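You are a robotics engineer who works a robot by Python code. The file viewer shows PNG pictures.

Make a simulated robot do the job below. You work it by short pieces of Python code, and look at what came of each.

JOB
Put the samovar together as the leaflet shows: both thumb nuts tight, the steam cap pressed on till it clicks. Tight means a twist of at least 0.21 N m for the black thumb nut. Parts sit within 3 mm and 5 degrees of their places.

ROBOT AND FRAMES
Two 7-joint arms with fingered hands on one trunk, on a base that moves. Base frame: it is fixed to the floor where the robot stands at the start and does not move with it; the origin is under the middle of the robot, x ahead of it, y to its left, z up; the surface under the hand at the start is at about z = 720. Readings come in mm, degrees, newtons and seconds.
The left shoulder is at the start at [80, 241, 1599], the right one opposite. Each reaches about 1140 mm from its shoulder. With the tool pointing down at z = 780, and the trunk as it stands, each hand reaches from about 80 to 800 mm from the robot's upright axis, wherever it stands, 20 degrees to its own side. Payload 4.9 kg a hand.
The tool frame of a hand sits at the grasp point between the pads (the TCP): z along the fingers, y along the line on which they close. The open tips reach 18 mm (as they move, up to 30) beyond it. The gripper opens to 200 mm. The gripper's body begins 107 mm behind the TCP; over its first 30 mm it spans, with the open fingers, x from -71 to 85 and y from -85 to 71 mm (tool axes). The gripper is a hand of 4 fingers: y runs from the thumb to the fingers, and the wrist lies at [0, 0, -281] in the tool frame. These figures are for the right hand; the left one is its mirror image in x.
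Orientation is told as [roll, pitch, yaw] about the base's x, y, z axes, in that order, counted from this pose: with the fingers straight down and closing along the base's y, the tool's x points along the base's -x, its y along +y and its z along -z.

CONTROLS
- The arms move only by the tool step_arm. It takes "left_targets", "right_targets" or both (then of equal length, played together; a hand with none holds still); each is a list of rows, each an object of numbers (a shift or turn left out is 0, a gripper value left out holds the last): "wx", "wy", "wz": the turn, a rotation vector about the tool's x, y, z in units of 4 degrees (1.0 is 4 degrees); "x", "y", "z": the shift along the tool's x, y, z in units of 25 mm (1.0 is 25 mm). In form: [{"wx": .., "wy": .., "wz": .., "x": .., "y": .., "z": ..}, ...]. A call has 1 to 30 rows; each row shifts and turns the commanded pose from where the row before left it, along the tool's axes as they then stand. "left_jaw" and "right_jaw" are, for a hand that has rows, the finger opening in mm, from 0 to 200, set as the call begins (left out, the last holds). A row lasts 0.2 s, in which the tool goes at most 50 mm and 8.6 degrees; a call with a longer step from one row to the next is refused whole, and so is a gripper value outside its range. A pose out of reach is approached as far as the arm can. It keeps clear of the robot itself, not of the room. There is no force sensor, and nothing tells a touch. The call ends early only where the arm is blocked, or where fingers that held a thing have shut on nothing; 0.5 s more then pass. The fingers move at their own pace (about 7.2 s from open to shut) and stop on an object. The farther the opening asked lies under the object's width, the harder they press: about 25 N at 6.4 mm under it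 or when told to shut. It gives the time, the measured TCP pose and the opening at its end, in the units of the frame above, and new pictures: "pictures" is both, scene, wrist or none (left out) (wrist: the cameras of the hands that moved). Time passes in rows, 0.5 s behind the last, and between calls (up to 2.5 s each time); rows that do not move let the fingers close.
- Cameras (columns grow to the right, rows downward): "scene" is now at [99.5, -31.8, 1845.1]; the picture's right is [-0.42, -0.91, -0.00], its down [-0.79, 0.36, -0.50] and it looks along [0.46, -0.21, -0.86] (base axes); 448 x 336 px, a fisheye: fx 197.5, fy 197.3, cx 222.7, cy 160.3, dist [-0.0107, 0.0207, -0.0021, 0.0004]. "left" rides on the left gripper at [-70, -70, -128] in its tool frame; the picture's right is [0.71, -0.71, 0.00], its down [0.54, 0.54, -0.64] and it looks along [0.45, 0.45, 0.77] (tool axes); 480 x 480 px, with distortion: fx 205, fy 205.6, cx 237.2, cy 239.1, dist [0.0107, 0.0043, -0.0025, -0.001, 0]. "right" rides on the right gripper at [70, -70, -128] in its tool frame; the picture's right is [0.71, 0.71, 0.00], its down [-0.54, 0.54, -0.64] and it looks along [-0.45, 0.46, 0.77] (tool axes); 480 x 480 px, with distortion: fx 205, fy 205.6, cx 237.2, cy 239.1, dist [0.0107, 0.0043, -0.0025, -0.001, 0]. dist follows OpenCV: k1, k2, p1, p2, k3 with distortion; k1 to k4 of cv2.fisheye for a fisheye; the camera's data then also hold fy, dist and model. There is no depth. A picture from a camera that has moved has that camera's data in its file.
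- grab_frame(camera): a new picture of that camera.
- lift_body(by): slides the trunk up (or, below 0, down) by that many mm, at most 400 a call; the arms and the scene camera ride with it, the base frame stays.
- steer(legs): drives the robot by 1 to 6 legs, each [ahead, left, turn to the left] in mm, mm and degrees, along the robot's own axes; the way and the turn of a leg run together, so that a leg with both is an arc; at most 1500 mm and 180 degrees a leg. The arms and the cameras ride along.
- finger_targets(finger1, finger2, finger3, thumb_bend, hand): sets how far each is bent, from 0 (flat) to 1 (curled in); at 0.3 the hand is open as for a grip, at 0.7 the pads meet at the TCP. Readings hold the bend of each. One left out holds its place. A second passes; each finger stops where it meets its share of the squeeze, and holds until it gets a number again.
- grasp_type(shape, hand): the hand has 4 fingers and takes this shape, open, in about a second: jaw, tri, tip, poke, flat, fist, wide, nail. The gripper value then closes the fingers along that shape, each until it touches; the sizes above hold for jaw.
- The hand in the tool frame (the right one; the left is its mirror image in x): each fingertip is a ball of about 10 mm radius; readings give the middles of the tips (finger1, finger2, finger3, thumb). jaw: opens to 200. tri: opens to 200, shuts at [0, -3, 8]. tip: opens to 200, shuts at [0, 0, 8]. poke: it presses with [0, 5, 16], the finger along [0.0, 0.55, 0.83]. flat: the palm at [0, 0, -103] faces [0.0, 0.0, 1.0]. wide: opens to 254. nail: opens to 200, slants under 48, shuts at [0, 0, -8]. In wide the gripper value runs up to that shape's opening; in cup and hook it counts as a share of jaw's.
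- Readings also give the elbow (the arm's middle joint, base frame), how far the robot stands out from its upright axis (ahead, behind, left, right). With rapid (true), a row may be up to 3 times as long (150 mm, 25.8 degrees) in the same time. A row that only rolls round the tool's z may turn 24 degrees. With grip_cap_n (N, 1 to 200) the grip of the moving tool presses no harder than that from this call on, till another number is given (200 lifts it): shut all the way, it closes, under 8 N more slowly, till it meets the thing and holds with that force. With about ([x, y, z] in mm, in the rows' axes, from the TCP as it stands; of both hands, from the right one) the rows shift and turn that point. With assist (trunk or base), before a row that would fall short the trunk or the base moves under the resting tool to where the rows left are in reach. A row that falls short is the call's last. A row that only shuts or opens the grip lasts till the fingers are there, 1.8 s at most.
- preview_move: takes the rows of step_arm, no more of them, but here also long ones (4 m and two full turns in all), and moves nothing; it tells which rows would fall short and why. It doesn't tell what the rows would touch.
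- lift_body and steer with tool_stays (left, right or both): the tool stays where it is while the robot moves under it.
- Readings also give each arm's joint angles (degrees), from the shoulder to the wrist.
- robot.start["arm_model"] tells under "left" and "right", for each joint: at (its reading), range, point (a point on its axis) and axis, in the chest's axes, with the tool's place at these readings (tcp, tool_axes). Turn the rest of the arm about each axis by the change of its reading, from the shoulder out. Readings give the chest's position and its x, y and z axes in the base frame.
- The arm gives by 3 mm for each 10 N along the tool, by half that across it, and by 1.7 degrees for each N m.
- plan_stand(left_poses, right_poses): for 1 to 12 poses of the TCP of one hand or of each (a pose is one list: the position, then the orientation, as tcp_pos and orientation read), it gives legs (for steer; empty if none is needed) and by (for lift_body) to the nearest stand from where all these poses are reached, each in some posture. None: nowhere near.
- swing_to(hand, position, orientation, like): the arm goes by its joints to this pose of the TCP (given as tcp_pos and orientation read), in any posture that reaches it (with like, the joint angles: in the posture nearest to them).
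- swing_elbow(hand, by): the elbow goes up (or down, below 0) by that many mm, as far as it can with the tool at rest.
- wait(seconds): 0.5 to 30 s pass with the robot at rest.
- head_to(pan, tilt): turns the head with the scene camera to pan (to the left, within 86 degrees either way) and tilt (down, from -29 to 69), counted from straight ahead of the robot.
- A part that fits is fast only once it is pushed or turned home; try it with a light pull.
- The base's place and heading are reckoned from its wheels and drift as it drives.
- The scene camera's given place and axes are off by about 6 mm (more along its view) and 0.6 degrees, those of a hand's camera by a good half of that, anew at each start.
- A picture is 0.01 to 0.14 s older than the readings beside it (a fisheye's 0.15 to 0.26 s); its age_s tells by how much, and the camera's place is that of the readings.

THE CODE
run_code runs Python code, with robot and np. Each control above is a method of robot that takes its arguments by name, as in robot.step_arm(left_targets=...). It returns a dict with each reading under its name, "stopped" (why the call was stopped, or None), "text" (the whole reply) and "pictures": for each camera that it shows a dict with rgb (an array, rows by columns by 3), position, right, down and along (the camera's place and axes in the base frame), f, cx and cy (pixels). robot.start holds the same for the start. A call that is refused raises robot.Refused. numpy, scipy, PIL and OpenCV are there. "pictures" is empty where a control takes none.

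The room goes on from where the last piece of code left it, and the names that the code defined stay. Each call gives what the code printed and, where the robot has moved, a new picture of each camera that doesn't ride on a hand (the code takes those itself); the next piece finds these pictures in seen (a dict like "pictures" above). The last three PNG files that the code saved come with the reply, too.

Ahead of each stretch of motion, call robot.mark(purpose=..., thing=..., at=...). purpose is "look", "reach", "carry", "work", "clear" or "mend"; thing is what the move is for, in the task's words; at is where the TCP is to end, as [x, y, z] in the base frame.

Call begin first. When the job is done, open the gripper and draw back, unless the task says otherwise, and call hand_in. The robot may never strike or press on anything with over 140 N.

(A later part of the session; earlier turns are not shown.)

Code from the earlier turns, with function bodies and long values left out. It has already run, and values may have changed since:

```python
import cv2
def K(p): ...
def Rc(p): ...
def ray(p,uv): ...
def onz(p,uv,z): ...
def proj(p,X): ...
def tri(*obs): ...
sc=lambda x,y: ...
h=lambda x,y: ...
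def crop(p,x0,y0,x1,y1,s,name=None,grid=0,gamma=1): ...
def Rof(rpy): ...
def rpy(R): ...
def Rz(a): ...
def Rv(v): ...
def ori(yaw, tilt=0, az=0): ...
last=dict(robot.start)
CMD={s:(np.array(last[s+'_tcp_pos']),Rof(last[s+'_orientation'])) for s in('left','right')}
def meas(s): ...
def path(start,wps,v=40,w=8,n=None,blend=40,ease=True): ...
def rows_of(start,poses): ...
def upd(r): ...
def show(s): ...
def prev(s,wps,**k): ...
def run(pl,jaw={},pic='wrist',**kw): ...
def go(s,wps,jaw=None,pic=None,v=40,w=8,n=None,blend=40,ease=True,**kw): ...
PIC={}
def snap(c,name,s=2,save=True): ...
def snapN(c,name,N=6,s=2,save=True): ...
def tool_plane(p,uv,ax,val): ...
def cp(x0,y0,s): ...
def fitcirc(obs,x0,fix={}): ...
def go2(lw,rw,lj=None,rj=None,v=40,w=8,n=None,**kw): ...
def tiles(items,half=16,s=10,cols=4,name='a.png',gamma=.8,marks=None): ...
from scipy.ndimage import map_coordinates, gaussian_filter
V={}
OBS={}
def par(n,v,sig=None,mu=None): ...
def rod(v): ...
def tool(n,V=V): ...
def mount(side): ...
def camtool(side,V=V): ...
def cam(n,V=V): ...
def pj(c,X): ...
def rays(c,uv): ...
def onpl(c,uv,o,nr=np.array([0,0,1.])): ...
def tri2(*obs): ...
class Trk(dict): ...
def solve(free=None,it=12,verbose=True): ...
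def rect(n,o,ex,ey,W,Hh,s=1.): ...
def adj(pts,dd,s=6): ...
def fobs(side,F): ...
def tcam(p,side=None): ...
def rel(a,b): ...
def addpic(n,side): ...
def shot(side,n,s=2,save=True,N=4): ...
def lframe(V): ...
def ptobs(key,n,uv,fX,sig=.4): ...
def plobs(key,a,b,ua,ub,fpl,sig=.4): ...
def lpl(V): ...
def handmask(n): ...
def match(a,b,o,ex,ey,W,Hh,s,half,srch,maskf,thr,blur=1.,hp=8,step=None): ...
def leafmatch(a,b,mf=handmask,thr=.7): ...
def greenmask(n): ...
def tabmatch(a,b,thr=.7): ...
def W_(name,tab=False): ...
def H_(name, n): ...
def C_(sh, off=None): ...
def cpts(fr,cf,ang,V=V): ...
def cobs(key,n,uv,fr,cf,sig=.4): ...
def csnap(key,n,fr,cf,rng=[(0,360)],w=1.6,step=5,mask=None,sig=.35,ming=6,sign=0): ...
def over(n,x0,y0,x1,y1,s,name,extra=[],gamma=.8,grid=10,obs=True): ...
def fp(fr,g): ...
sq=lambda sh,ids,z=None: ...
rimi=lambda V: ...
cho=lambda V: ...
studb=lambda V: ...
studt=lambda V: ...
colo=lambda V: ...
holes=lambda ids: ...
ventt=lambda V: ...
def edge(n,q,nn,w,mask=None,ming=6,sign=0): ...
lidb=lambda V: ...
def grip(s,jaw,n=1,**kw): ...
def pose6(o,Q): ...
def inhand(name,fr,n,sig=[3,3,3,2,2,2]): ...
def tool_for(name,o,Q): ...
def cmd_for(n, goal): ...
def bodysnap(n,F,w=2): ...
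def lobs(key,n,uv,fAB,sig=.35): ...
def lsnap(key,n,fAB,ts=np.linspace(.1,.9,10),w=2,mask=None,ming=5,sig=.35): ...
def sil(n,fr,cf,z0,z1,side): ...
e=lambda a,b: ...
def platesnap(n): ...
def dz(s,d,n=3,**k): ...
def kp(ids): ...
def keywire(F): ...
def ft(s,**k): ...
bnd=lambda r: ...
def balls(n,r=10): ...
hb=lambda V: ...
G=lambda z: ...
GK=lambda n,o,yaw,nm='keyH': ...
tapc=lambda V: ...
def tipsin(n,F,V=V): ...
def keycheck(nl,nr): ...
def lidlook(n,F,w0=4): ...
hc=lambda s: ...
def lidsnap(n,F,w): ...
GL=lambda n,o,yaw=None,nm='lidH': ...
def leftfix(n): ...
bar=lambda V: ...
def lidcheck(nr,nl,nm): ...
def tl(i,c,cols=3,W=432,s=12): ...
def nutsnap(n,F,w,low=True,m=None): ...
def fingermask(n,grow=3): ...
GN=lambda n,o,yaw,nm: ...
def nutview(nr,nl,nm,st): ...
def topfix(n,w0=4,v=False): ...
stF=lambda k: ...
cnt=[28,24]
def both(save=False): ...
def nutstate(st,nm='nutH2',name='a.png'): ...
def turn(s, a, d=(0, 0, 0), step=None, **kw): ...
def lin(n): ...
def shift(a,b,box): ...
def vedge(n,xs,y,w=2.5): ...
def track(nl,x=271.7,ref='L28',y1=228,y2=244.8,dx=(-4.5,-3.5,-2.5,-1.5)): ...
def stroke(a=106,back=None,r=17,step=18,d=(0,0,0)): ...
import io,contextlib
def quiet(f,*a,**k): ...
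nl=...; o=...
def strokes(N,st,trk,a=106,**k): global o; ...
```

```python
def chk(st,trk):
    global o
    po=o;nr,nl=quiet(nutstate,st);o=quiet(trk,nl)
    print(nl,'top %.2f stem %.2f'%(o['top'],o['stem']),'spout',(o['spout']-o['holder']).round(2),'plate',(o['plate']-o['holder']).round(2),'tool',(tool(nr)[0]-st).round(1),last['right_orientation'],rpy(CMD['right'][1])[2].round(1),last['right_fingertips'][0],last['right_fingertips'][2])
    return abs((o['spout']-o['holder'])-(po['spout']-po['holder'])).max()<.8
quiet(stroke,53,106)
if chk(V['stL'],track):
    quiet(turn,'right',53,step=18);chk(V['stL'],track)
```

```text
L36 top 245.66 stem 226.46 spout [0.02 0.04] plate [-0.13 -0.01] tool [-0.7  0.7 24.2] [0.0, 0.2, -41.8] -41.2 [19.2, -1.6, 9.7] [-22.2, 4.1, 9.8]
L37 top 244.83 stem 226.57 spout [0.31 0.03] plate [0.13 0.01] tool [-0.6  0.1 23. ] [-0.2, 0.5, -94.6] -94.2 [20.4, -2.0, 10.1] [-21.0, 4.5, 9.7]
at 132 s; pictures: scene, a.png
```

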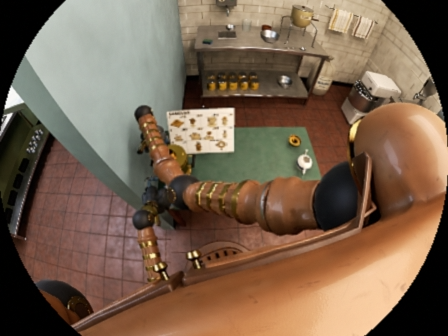

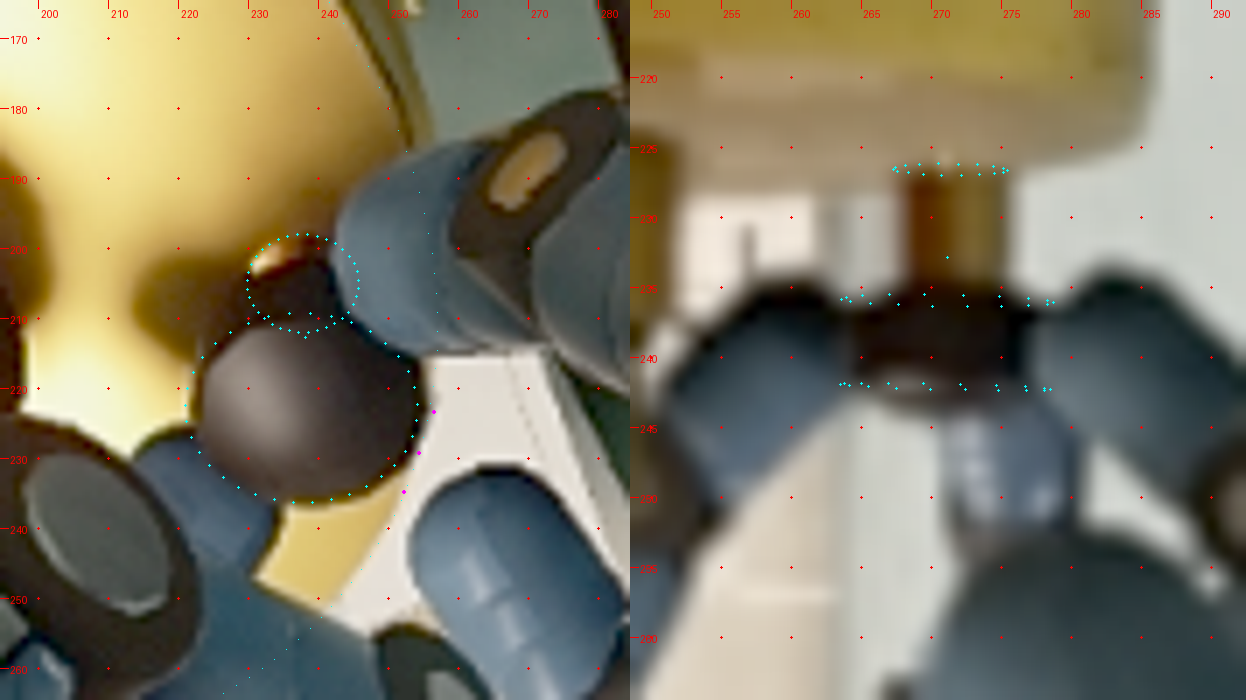

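```python
quiet(stroke,53,106)
if chk(V['stL'],track):
    quiet(turn,'right',53,step=18);chk(V['stL'],track)
tiles([(PIC[n],np.array([271.7,235])+shift('L28',n,(183,195,292,219))) for n in ['L31','L32','L33','L34','L35','L37','L%d'%cnt[1],'L24']],13,13,4,'b.png',.6)
```

```text
L38 top 245.76 stem 226.41 spout [ 0.34 -0.02] plate [ 0.18 -0.01] tool [-0.   0.9 24.3] [0.2, 0.0, -41.8] -41.2 [19.6, -1.9, 10.5] [-21.6, 2.6, 10.0]
L39 top 244.72 stem 226.65 spout [ 0.45 -0.07] plate [ 0.24 -0.03] tool [-0.2 -0.  22.9] [-0.1, 0.4, -94.5] -94.2 [21.2, -1.7, 10.9] [-21.1, 2.1, 9.8]
at 138 s; pictures: scene, a.png, b.png
```

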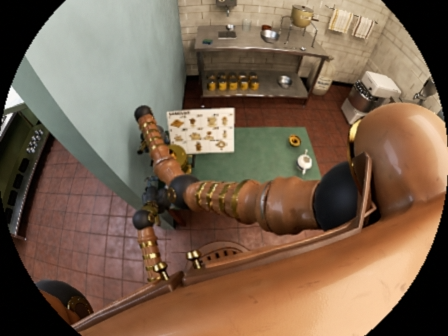

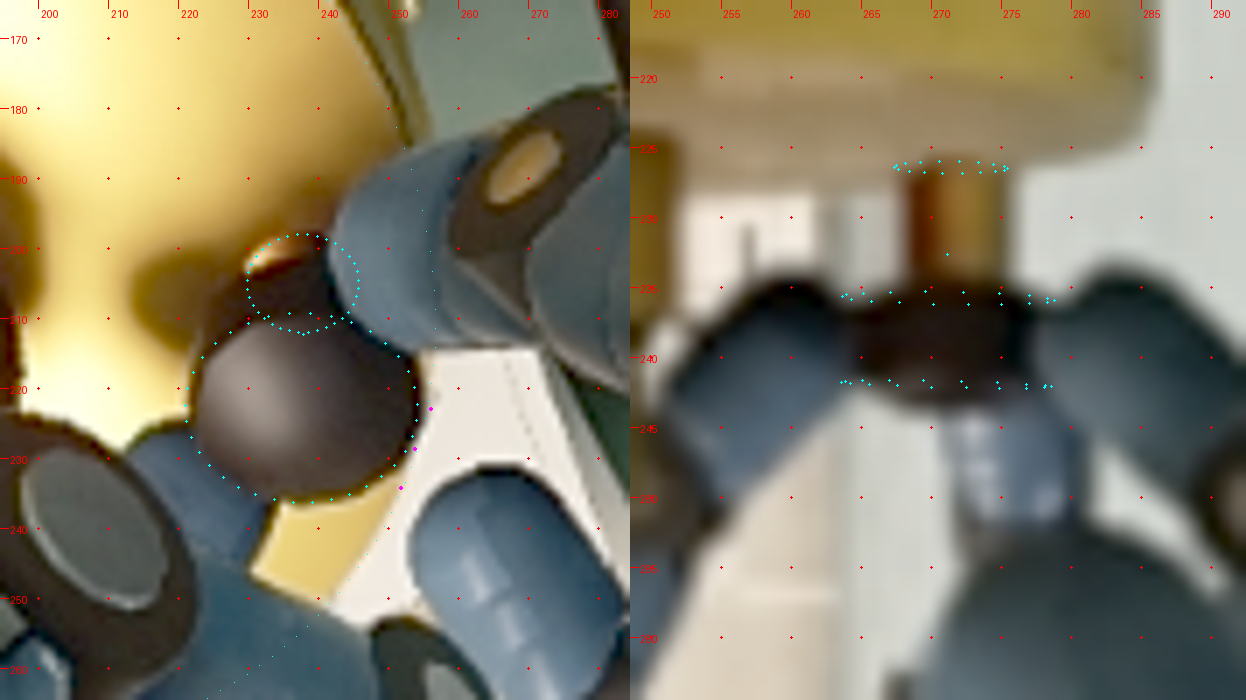

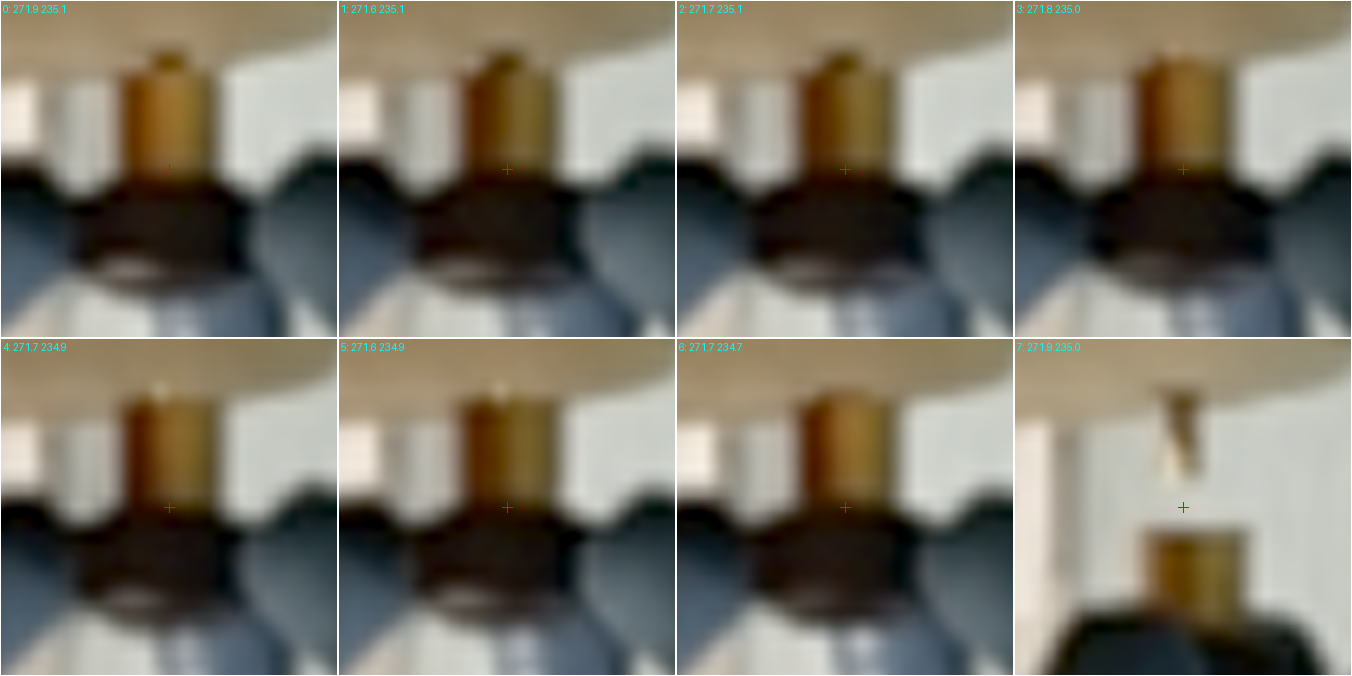

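```python
quiet(stroke,35,106)
for i in range(3):
    ok=chk(V['stL'],track);t=last['right_fingertips'];lag=(t[2][1]-t[0][1])/2
    if not ok or lag>5.5 or i==2: break
    quiet(turn,'right',35.5,step=18)
```

```text
L40 top 244.43 stem 226.38 spout [ 0.21 -0.04] plate [ 0.04 -0.04] tool [ 0.1  1.4 23.8] [0.0, 0.3, -23.6] -23.2 [19.1, -0.2, 9.8] [-22.3, -0.9, 10.6]
L41 top 244.53 stem 226.34 spout [0.46 0.  ] plate [ 0.18 -0.06] tool [ 0.3  1.  23.7] [0.1, 0.4, -59.3] -58.7 [19.1, -0.2, 9.8] [-22.7, 0.0, 10.1]
L42 top 244.40 stem 226.30 spout [0.29 0.11] plate [0.06 0.01] tool [-0.2  0.  22.7] [-0.4, 0.1, -94.8] -94.2 [20.6, 1.9, 10.0] [-21.9, 0.7, 10.7]
at 145 s; pictures: scene, a.png
```

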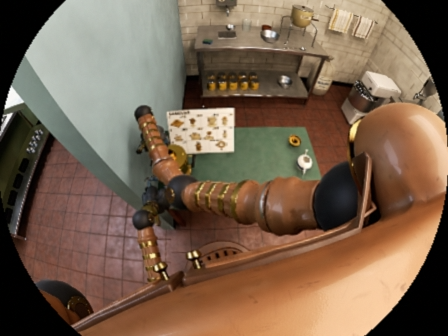

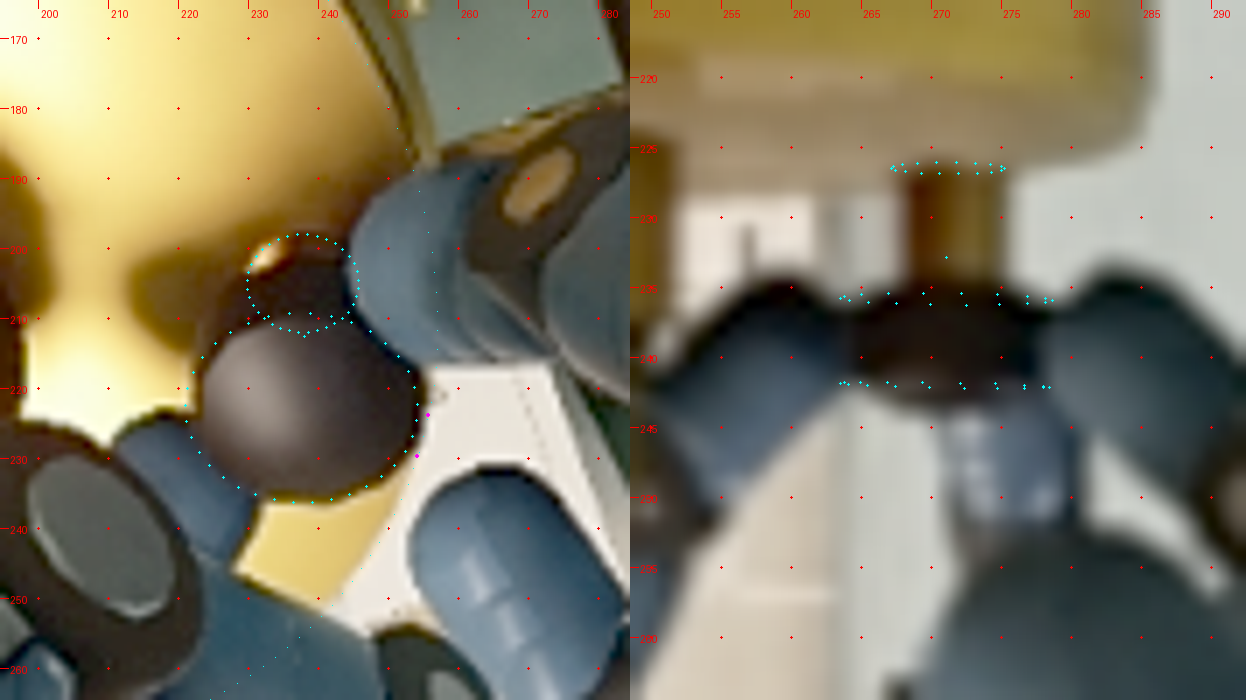

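```python
def careful(st,trk,parts=2,A_=106,d=(0,0,0),lim=5):
    quiet(stroke,A_/parts,A_,d=d)
    for i in range(parts):
        ok=chk(st,trk);t=last['right_fingertips'];lag=(t[2][1]-t[0][1])/2
        if not ok or lag>lim: return False
        if i<parts-1: quiet(turn,'right',A_/parts,step=18)
    return True
careful(V['stL'],track)
```

```text
L43 top 245.82 stem 226.28 spout [0.19 0.07] plate [-0.03  0.01] tool [-0.6  0.7 24.2] [0.2, 0.1, -41.7] -41.2 [20.1, -2.2, 9.6] [-22.5, 2.5, 10.6]
L44 top 244.44 stem 226.19 spout [0.36 0.02] plate [ 0.17 -0.05] tool [-0.6  0.1 22.5] [-0.1, 0.0, -94.6] -94.2 [21.0, 0.1, 10.0] [-21.5, -2.7, 10.0]
at 151 s; pictures: scene, a.png
```

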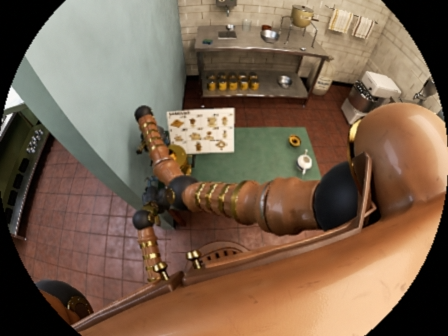

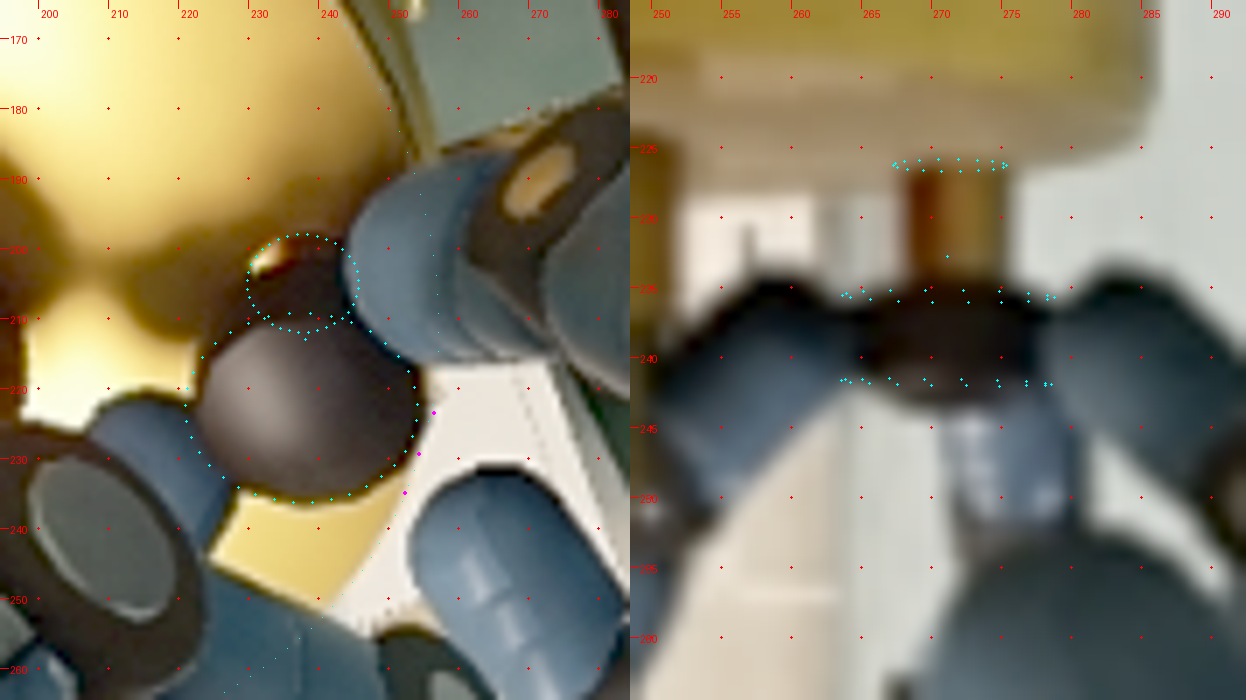

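```python
def outline(n,st,z,rng=(85,275)):
    par('tmpn',[st[0],st[1],z,0,0,0],[3,3,.01,.01,.01,.01]);F=W_('tmpn');m=fingermask(n,-3)
    for w in(3,1.5): csnap('tmp',n,F,'nt',[rng],step=2,w=w,mask=m,sign=1,ming=3);solve(['tmpn'],verbose=False)
    uv=OBS.pop('tmp@'+n).uv;X=onpl(cam(n),uv,z+V['nt'][1])[:,:2]-V['tmpn'][:2]
    return np.degrees(np.arctan2(X[:,1],X[:,0])),np.hypot(*X.T)
def harm(a,r,Ns):
    a=np.radians(a);B=np.c_[np.ones(len(a)),np.cos(a),np.sin(a),np.cos(2*a),np.sin(2*a),np.cos(3*a),np.sin(3*a)];out=[]
    for N in Ns:
        c=np.linalg.lstsq(np.c_[B,np.cos(N*a),np.sin(N*a)],r,rcond=1e-3)[0][-2:];out.append((N,round(float(np.hypot(*c)),2),round(float(np.degrees(np.arctan2(c[1],c[0]))/N),1)))
    return out
print(harm(*outline('R26',V['nut1'],V['zt'][0]),range(8,26,2)))
print(harm(*outline('R0',V['nut2'],V['zt'][0],(0,360)),range(8,26,2)))
for k in(37,38,39,41,43,46,48): print(k,harm(*outline('R%d'%k,V['stL'],960.8),(10,12,14,16,20)))
tiles([(PIC['R%d'%k],np.array([238,218])) for k in(26,39,41,43,46,48)],23,9,3,'b.png',.45)
```

```text
[(8, 0.16, -12.8), (10, 0.23, 13.5), (12, 0.24, -0.4), (14, 0.18, -10.0), (16, 0.05, 7.2), (18, 0.03, 4.9), (20, 0.02, 2.0), (22, 0.04, -3.2), (24, 0.03, 3.5)]
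[(8, 0.02, -0.4), (10, 0.02, 15.7), (12, 0.12, -13.2), (14, 0.02, 2.8), (16, 0.02, -10.5), (18, 0.03, 2.8), (20, 0.02, -1.0), (22, 0.01, -3.2), (24, 0.02, -0.2)]
37 [(10, 0.2, 3.5), (12, 0.17, 3.2), (14, 0.13, 3.0), (16, 0.1, 0.8), (20, 0.11, -2.0)]
38 [(10, 0.08, 0.3), (12, 0.03, -11.8), (14, 0.04, 6.6), (16, 0.1, 2.8), (20, 0.05, 0.7)]
39 [(10, 0.1, 3.1), (12, 0.09, 3.8), (14, 0.11, 1.5), (16, 0.14, -1.0), (20, 0.04, 1.0)]
41 [(10, 0.15, 10.8), (12, 0.24, 8.2), (14, 0.11, 2.8), (16, 0.07, 2.4), (20, 0.02, -7.9)]
43 [(10, 0.14, 4.8), (12, 0.24, 6.5), (14, 0.22, 1.7), (16, 0.08, -5.4), (20, 0.18, 1.3)]
46 [(10, 0.2, -1.5), (12, 0.06, -7.4), (14, 0.13, 5.8), (16, 0.12, 3.5), (20, 0.05, 3.1)]
48 [(10, 0.16, 8.0), (12, 0.31, 7.1), (14, 0.14, 1.5), (16, 0.05, -3.1), (20, 0.09, 4.1)]
at 151 s; pictures: b.png
```

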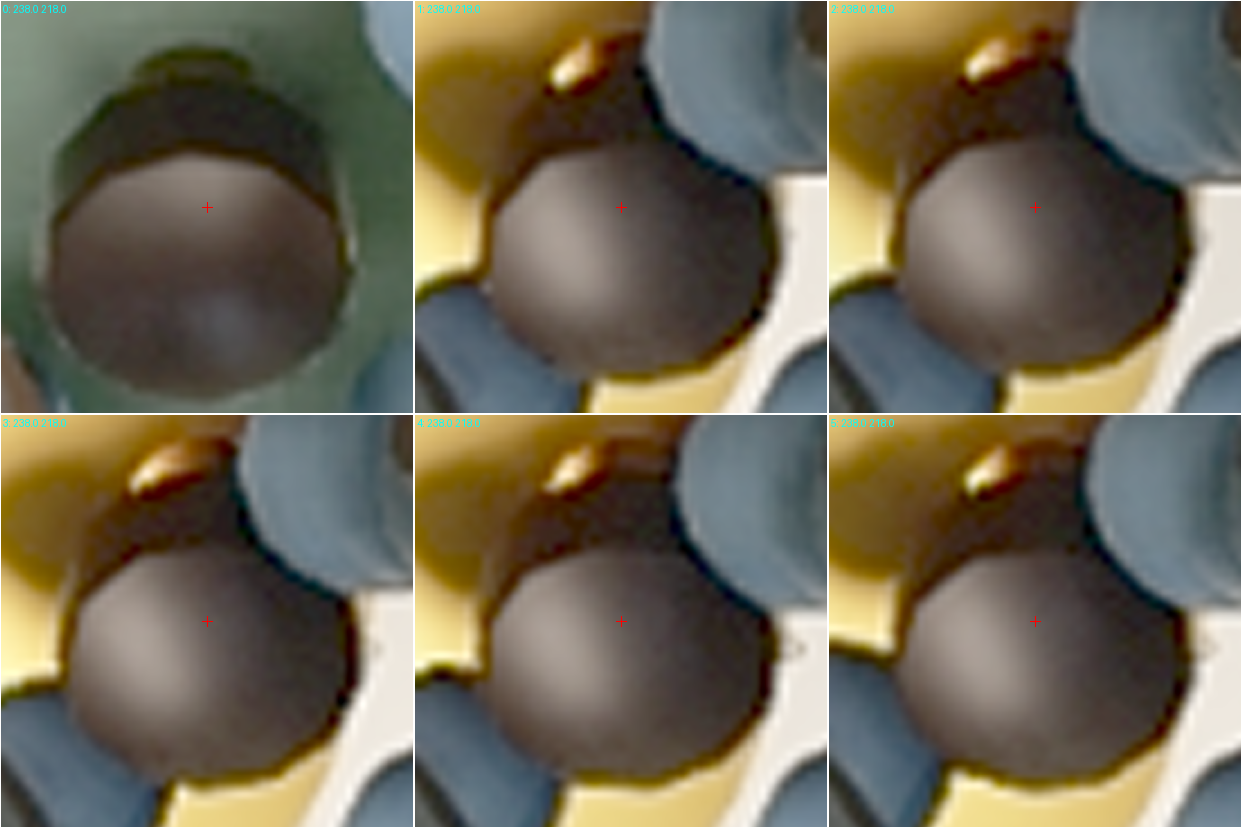

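```python
def facet(st): print('facet',harm(*outline('R%d'%cnt[0],st,960.8),(12,)))
r_=careful(V['stL'],track);facet(V['stL'])
```

```text
L45 top 245.58 stem 226.08 spout [0.39 0.04] plate [ 0.07 -0.01] tool [ 0.4  1.4 24.3] [0.3, 0.1, -41.9] -41.2 [20.1, -3.3, 10.0] [-22.5, 1.9, 10.6]
L46 top 244.07 stem 225.93 spout [0.43 0.09] plate [ 0.2  -0.02] tool [ 0.3 -0.1 22.8] [0.0, 0.0, -94.8] -94.2 [20.5, -2.4, 10.2] [-21.5, 3.2, 10.1]
facet [(12, 0.27, 6.4)]
at 157 s; pictures: scene, a.png
```

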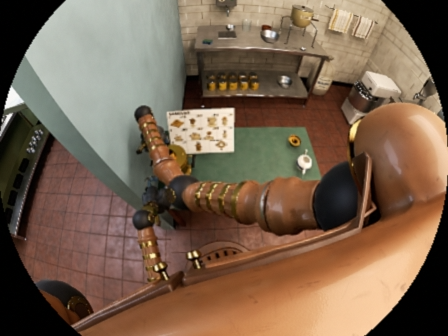

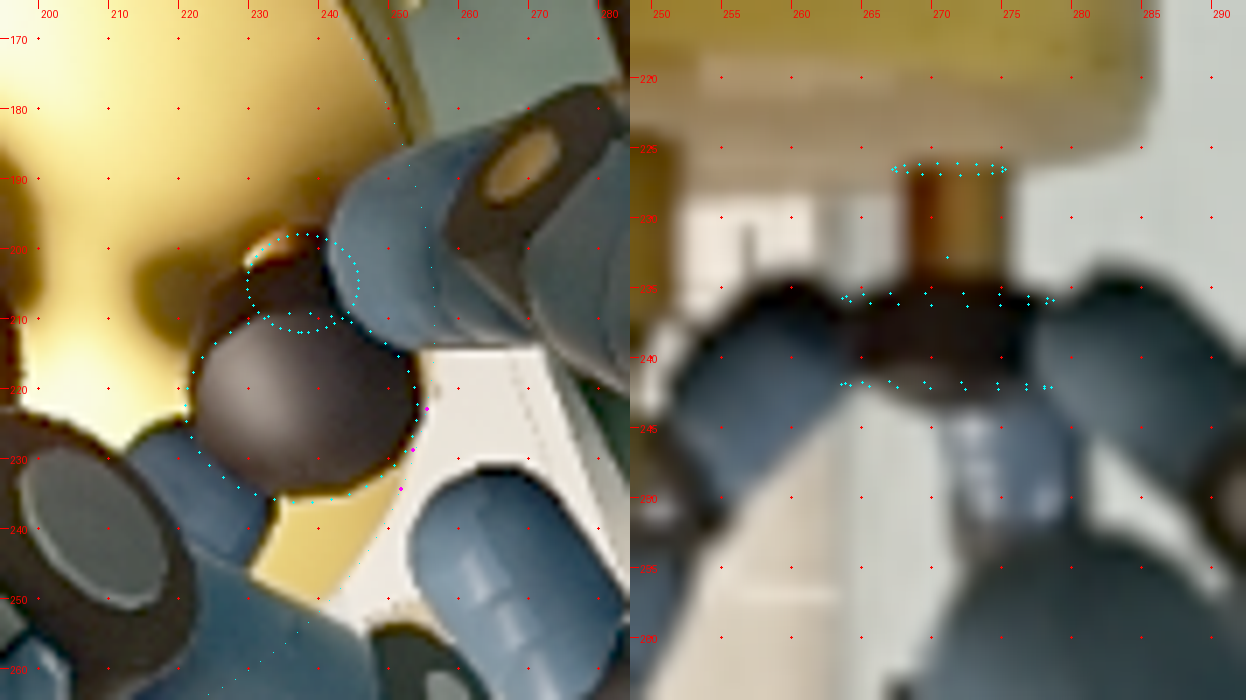

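```python
r_=careful(V['stL'],track,3,d=(0,0,-1.2));facet(V['stL'])
```

```text
L47 top 244.42 stem 225.92 spout [ 0.52 -0.  ] plate [ 0.28 -0.05] tool [ 0.4  0.  22.7] [0.0, 0.1, -23.9] -23.5 [21.4, 1.4, 10.3] [-22.4, 1.0, 10.1]
L48 top 244.17 stem 225.90 spout [0.49 0.04] plate [ 0.13 -0.05] tool [ 0.3  0.6 22.6] [-0.1, 0.2, -59.3] -58.9 [21.1, 2.7, 9.6] [-20.6, -0.8, 10.4]
L49 top 243.92 stem 225.83 spout [0.47 0.04] plate [ 0.19 -0.03] tool [-0.6 -0.  21.1] [-0.2, 0.2, -94.7] -94.2 [21.1, 2.7, 9.6] [-20.6, -0.8, 10.4]
facet [(12, 0.24, 5.4)]
at 165 s; pictures: scene, a.png
```

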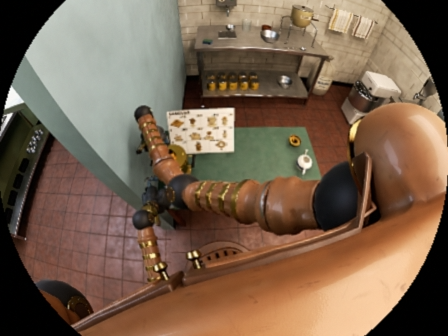

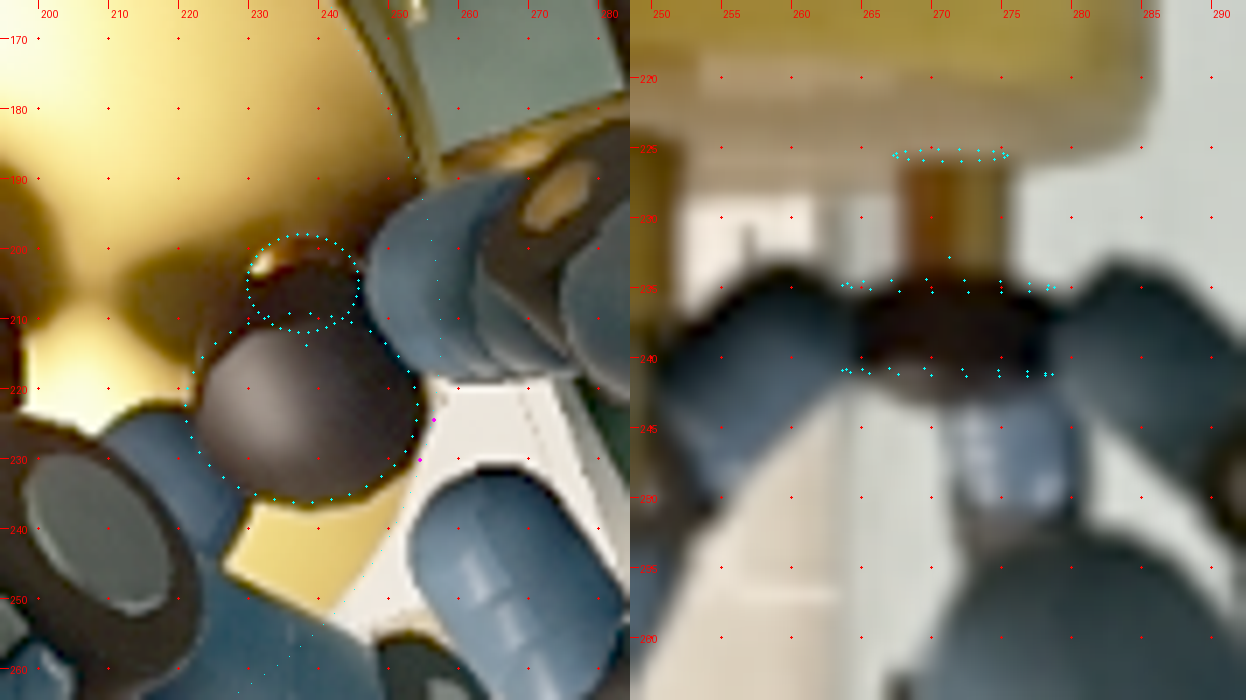

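```python
r_=careful(V['stL'],track,3);facet(V['stL'])
```

```text
L50 top 245.24 stem 225.80 spout [0.44 0.05] plate [ 0.18 -0.05] tool [-0.   0.8 23.1] [0.1, 0.0, -24.0] -23.5 [20.5, -1.6, 10.0] [-22.3, 2.3, 11.4]
L51 top 244.21 stem 225.78 spout [0.47 0.09] plate [ 0.21 -0.  ] tool [ 0.1  1.2 23. ] [0.0, 0.1, -59.5] -58.9 [20.5, -1.6, 10.0] [-21.5, 3.8, 10.0]
L52 top 243.69 stem 225.81 spout [ 0.42 -0.02] plate [ 0.04 -0.06] tool [-0.4 -0.5 22.1] [-0.1, 0.4, -94.6] -94.2 [20.7, -5.6, 10.6] [-21.8, 2.6, 9.9]
facet [(12, 0.1, 5.4)]
at 171 s; pictures: scene, a.png
```

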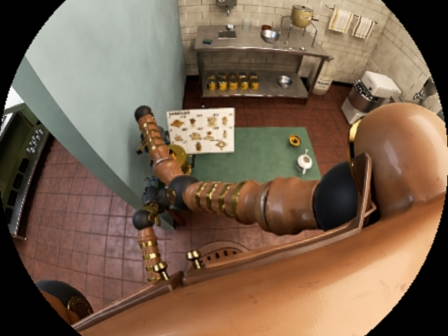

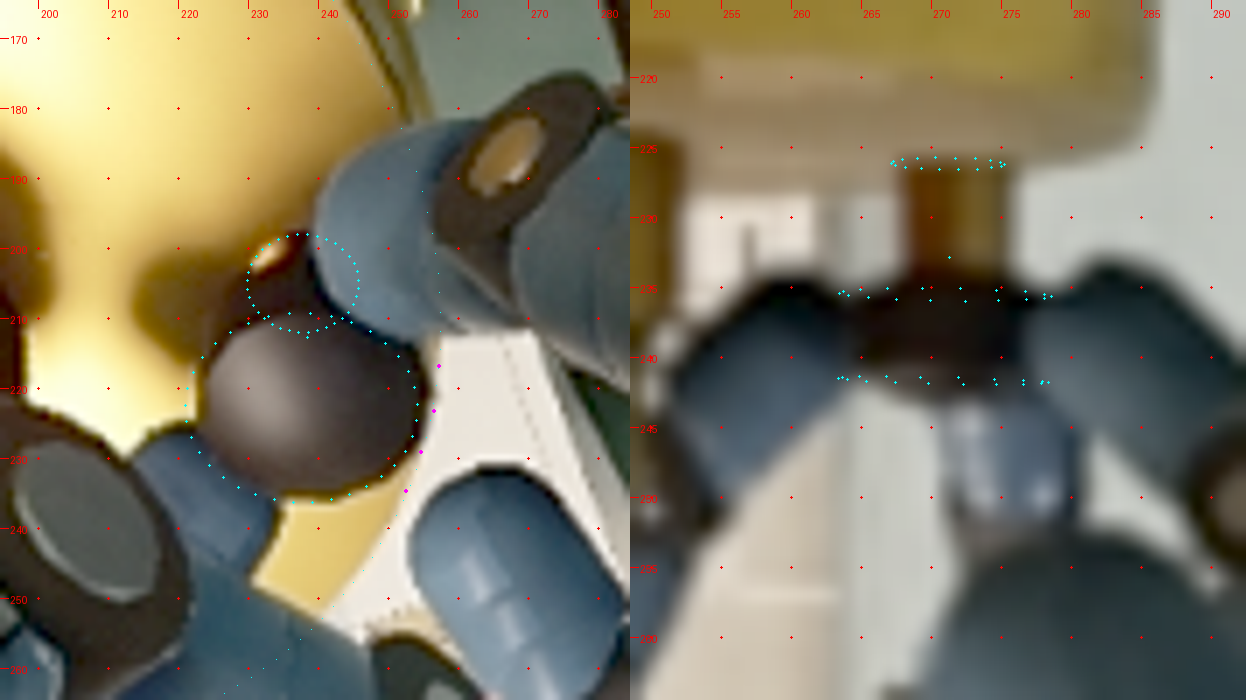

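```python
r_=careful(V['stL'],track,3,lim=5.5);facet(V['stL'])
```

```text
L53 top 243.40 stem 225.77 spout [0.33 0.11] plate [ 0.02 -0.02] tool [-0.3  0.2 22.3] [0.2, -0.1, -23.9] -23.5 [19.6, -3.4, 10.0] [-22.4, 4.9, 9.8]
L54 top 243.38 stem 225.69 spout [ 3.6  -0.08] plate [ 0.19 -0.1 ] tool [-1.3 -2.7 21.3] [-0.2, 0.2, -59.4] -58.9 [19.7, -5.7, 9.6] [-20.5, 4.0, 10.1]
facet [(12, 0.11, -1.1)]
at 177 s; pictures: scene, a.png
```

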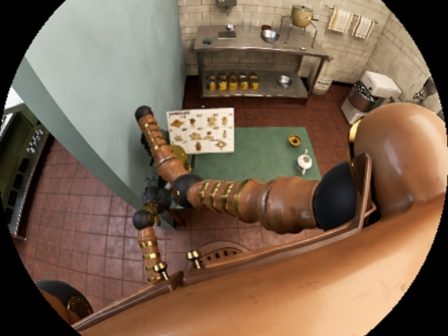

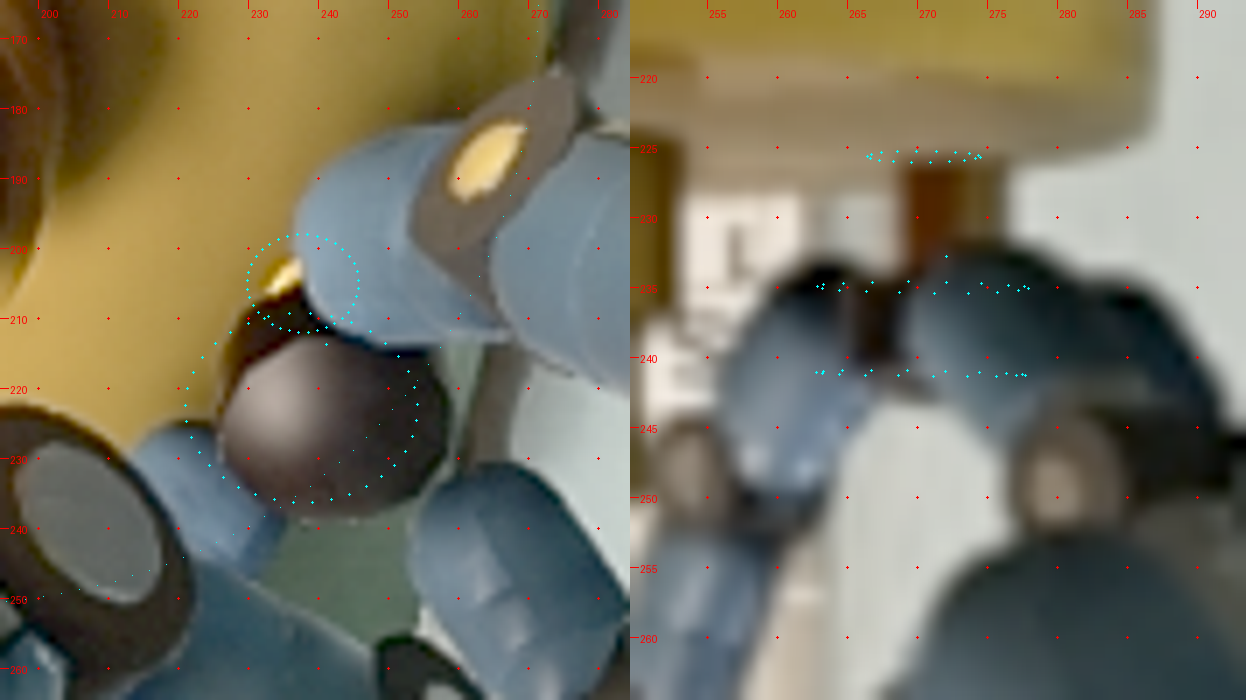

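```python
robot.mark(purpose='work',thing='tighten the first thumb nut',at=[742,48,992])
ft('right',finger1=bnd(30),finger3=bnd(30))
turn('right',12,(0,0,25),step=5)
upd(robot.finger_targets(hand='right',thumb_bend=bnd(30)));show('right')
nr,nl=nutstate(V['stL']);over(nr,0,0,480,400,2,'b.png',grid=0)
```

```text
right t 178.5 pos [741.7  47.9 992.5] ori [-0.1, 0.1, -59.1] err [-0.4 -1.9  3.7] [-0.02  0.08 -0.23] w 58.0 stop None
   q [-45.4, 43.4, 45.6, 59.2, -29.4, -92.2, -23.4] tips [[29.6, -0.8, 8.1], [0.0, 31.5, 7.5], [-30.6, 0.1, 7.8], [0.3, 34.6, -49.3]] chest [4.0, 1.1, 1598.5]
   bend [0.62, 0.61, 0.62, 0.98]
right t 179.6 pos [ 742.    47.9 1015.9] ori [-0.1, 0.0, -71.1] err [-0.1 -1.9  2.1] [-0.09  0.04 -0.23] w 57.5 stop None
   q [-47.0, 44.3, 47.3, 62.3, -31.0, -94.9, -12.7] tips [[29.9, -0.1, 8.1], [0.0, 31.5, 7.5], [-30.6, 0.1, 7.8], [0.3, 34.6, -49.3]] chest [3.8, 1.2, 1598.5]
right t 180.8 pos [ 742.    47.7 1015.7] ori [-0.2, 0.0, -71.0] err [-0.1 -2.1  1.9] [-0.12  0.14 -0.13] w 19.7 stop None
   q [-46.9, 44.3, 47.3, 62.3, -31.0, -94.9, -12.8] tips [[29.9, -0.1, 8.1], [0.0, 31.5, 7.5], [-30.6, 0.1, 7.8], [0.3, 5.8, -8.5]] chest [3.9, 1.1, 1598.5]
R59 L55 tool-stud [-0.36 -1.57 44.96] nut-stud [-0.59 -1.43 10.79]
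at 181 s; pictures: scene, a.png, b.png
```

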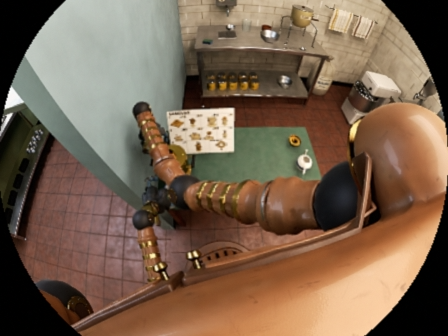

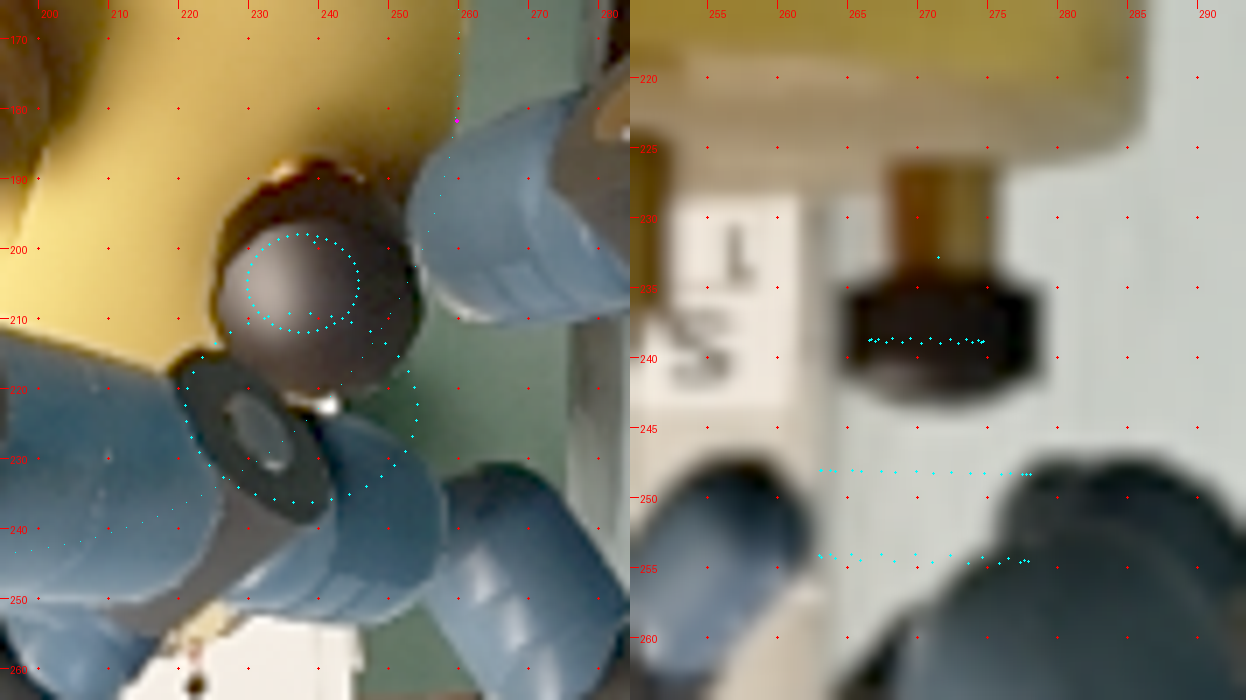

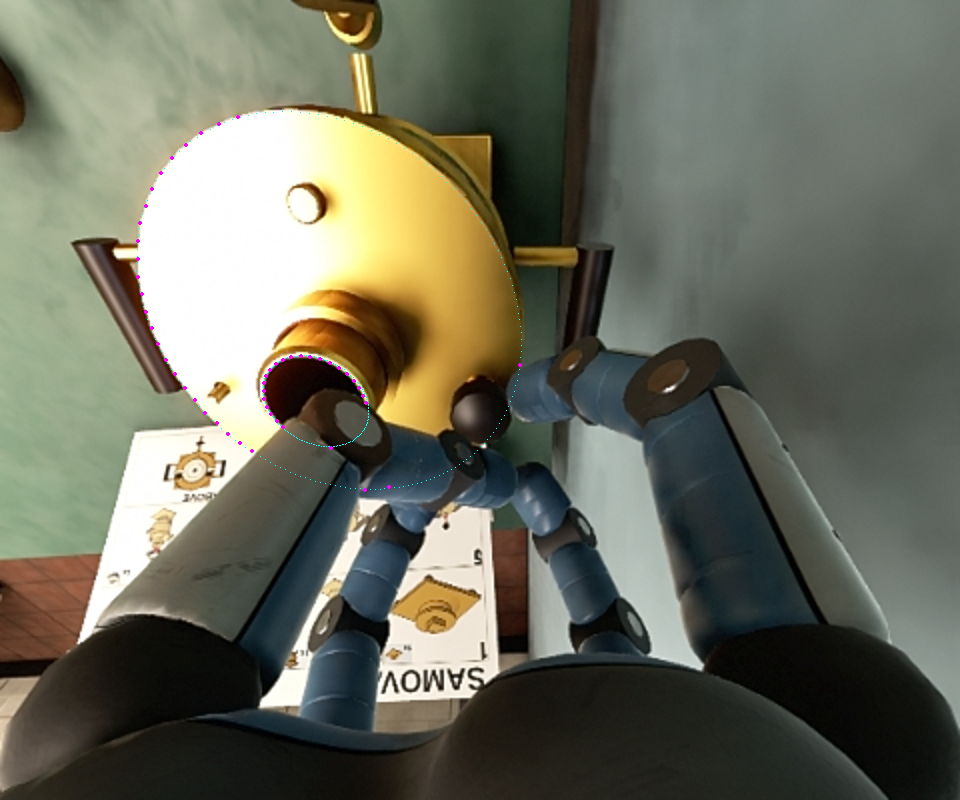

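```python
upd(robot.wait(seconds=.5));show('right')
nr,nl=both();topfix(nr)
par('nutL',[*V['stL'][:2],960.5,0,0,0],[3,3,.3,.01,.01,.01]);NL=W_('nutL')
for w in(4,1.5): nutsnap(nr,NL,w);solve(['nutL'],verbose=w<2)
print(tipsin(nr,NL))
if last['right_fingertips'][3][1]<-27:
    g=cmd_for(nr,(V['nutL'][:3]+[0,0,23.5+8],ori(-71)));print(g[0]-CMD['right'][0])
    go('right',[(g[0]+[0,0,15],g[1]),g],n=3,blend=0,jaw=40,grip_cap_n=25)
    nr,nl=both();topfix(nr);print(tipsin(nr,NL))
    if abs(tipsin(nr,NL).mean(0)-[0,0,23.5]).max()<2.2:
        grip('right',0,1);chk(V['stL'],track)
```

```text
right t 181.3 pos [ 742.    47.7 1015.7] ori [-0.2, 0.0, -71.0] err [-0.1 -2.1  1.9] [-0.12  0.14 -0.13] w 17.2 stop None
   q [-46.9, 44.3, 47.3, 62.3, -31.0, -94.9, -12.8] tips [[29.9, -0.1, 8.1], [0.0, 31.5, 7.5], [-30.6, 0.1, 7.8], [0.3, -6.8, -1.6]] chest [3.9, 1.1, 1598.5]
nutL [742.8   48.19 960.42  -0.     0.     0.  ] +- [0.22 0.25 0.29 0.01 0.01 0.01]
{'nt@R60': 0.42, 'nt_@R60': 0.94, 'nb@R60': 0.4}
[[-10.75  26.67  47.52]
 [ 28.86   8.68  48.11]
 [  9.13 -30.47  48.02]
 [ -7.44  -3.46  57.34]]
at 181 s; pictures: scene
```

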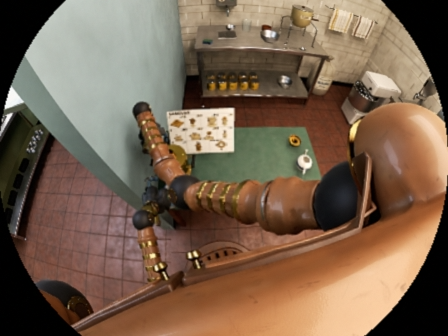

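```python
upd(robot.wait(seconds=1.0));show('right')
if last['right_fingertips'][3][1]<-27:
    g=cmd_for(nr,(V['nutL'][:3]+[0,0,23+8],ori(-71)));print(g[0]-CMD['right'][0])
    go('right',[(g[0]+[0,0,15],g[1]),g],n=3,blend=0,jaw=40,grip_cap_n=25)
    nr,nl=both();topfix(nr);print(tipsin(nr,NL))
    if abs(tipsin(nr,NL).mean(0)-[0,0,23.5]).max()<2.2:
        grip('right',0,1);chk(V['stL'],track)
```

```text
right t 182.3 pos [ 742.    47.7 1015.7] ori [-0.2, 0.0, -71.0] err [-0.1 -2.1  1.9] [-0.12  0.14 -0.13] w 26.8 stop None
   q [-46.9, 44.3, 47.3, 62.2, -31.0, -94.9, -12.8] tips [[29.9, -0.1, 8.1], [0.0, 31.5, 7.5], [-30.6, 0.1, 7.8], [-0.2, -28.8, 7.5]] chest [3.9, 1.1, 1598.5]
[  0.94   1.67 -24.71]
right t 183.2 pos [742.3  50.3 992.2] ori [0.0, 0.3, -71.0] err [-0.7 -1.1  3.1] [-0.01  0.17 -0.13] w 41.2 stop None
   q [-46.1, 43.9, 47.3, 59.2, -30.3, -91.9, -12.0] tips [[29.9, -0.1, 8.1], [-0.2, 29.8, 7.7], [-30.6, 0.1, 7.8], [-0.2, -28.8, 7.5]] chest [4.0, 1.1, 1598.5]
[[ -9.55  28.92  25.21]
 [ 28.52  10.18  25.45]
 [ 10.32 -28.22  25.24]
 [-26.89  -8.88  25.7 ]]
right t 184.7 pos [742.4  49.9 992.1] ori [0.0, 0.3, -71.1] err [-0.6 -1.5  3. ] [-0.    0.17 -0.23] w 22.6 stop None
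   q [-46.1, 43.8, 47.3, 59.3, -30.3, -91.8, -12.0] tips [[19.5, -0.3, 8.3], [0.3, 22.5, 7.5], [-21.2, -1.5, 7.8], [-0.6, -18.7, 6.8]] chest [4.0, 0.9, 1598.5]
L58 top 245.02 stem 225.85 spout [ 3.42 -0.24] plate [ 0.36 -0.11] tool [ 0.8 -0.5 21.9] [0.0, 0.3, -71.1] -70.9 [19.5, -0.3, 8.3] [-21.2, -1.5, 7.8]
at 185 s; pictures: scene, a.png
```

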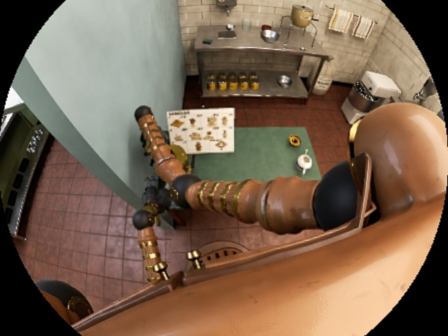

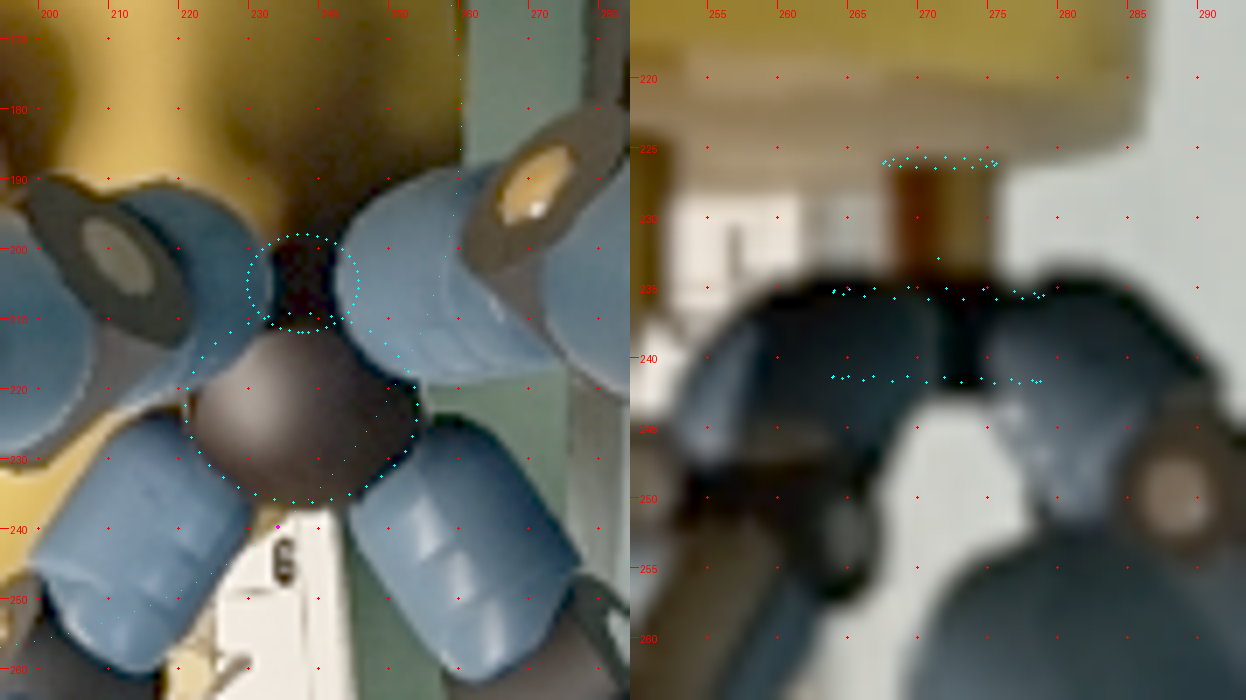

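```python
def tighten(st,trk,steps=(8,10,11)):
    for a in steps:
        quiet(turn,'right',a,step=5);ok=chk(st,trk);print('    q7',last['right_joint angles'][6],last['right_fingertips'][1],last['right_fingertips'][3],'yaw cam',rpy(tcam(PIC['R%d'%cnt[0]])[1])[2].round(2))
        if not ok: return False
    return True
print(rpy(tcam(PIC['R%d'%cnt[0]])[1])[2],rpy(CMD['right'][1])[2])
tighten(V['stL'],track)
```

```text
-71.10352062665984 -70.8669444797508
L59 top 247.09 stem 225.87 spout [ 3.45 -0.27] plate [ 0.27 -0.17] tool [ 1.  -0.5 21.6] [0.3, 0.1, -79.3] -78.9 [19.4, -1.5, 8.0] [-21.1, 0.9, 8.2]
    q7 -4.3 [2.2, 20.8, 7.0] [-0.6, -18.7, 6.8] yaw cam -79.13
L60 top 246.68 stem 225.82 spout [ 3.54 -0.16] plate [ 0.44 -0.05] tool [ 1.2  0.5 21.4] [0.2, 0.0, -88.8] -88.9 [19.4, -1.5, 8.0] [-21.1, 0.9, 8.2]
    q7 4.9 [2.2, 20.8, 7.0] [-0.6, -18.7, 6.8] yaw cam -88.68
L61 top 247.19 stem 225.87 spout [ 3.46 -0.2 ] plate [ 0.4  -0.09] tool [ 1.1  0.8 21.3] [0.1, 0.3, -99.6] -99.9 [19.4, -1.5, 8.0] [-21.1, 0.9, 8.2]
    q7 14.3 [2.2, 20.8, 7.0] [-0.6, -18.7, 6.8] yaw cam -99.53
at 187 s; pictures: scene, a.png
```

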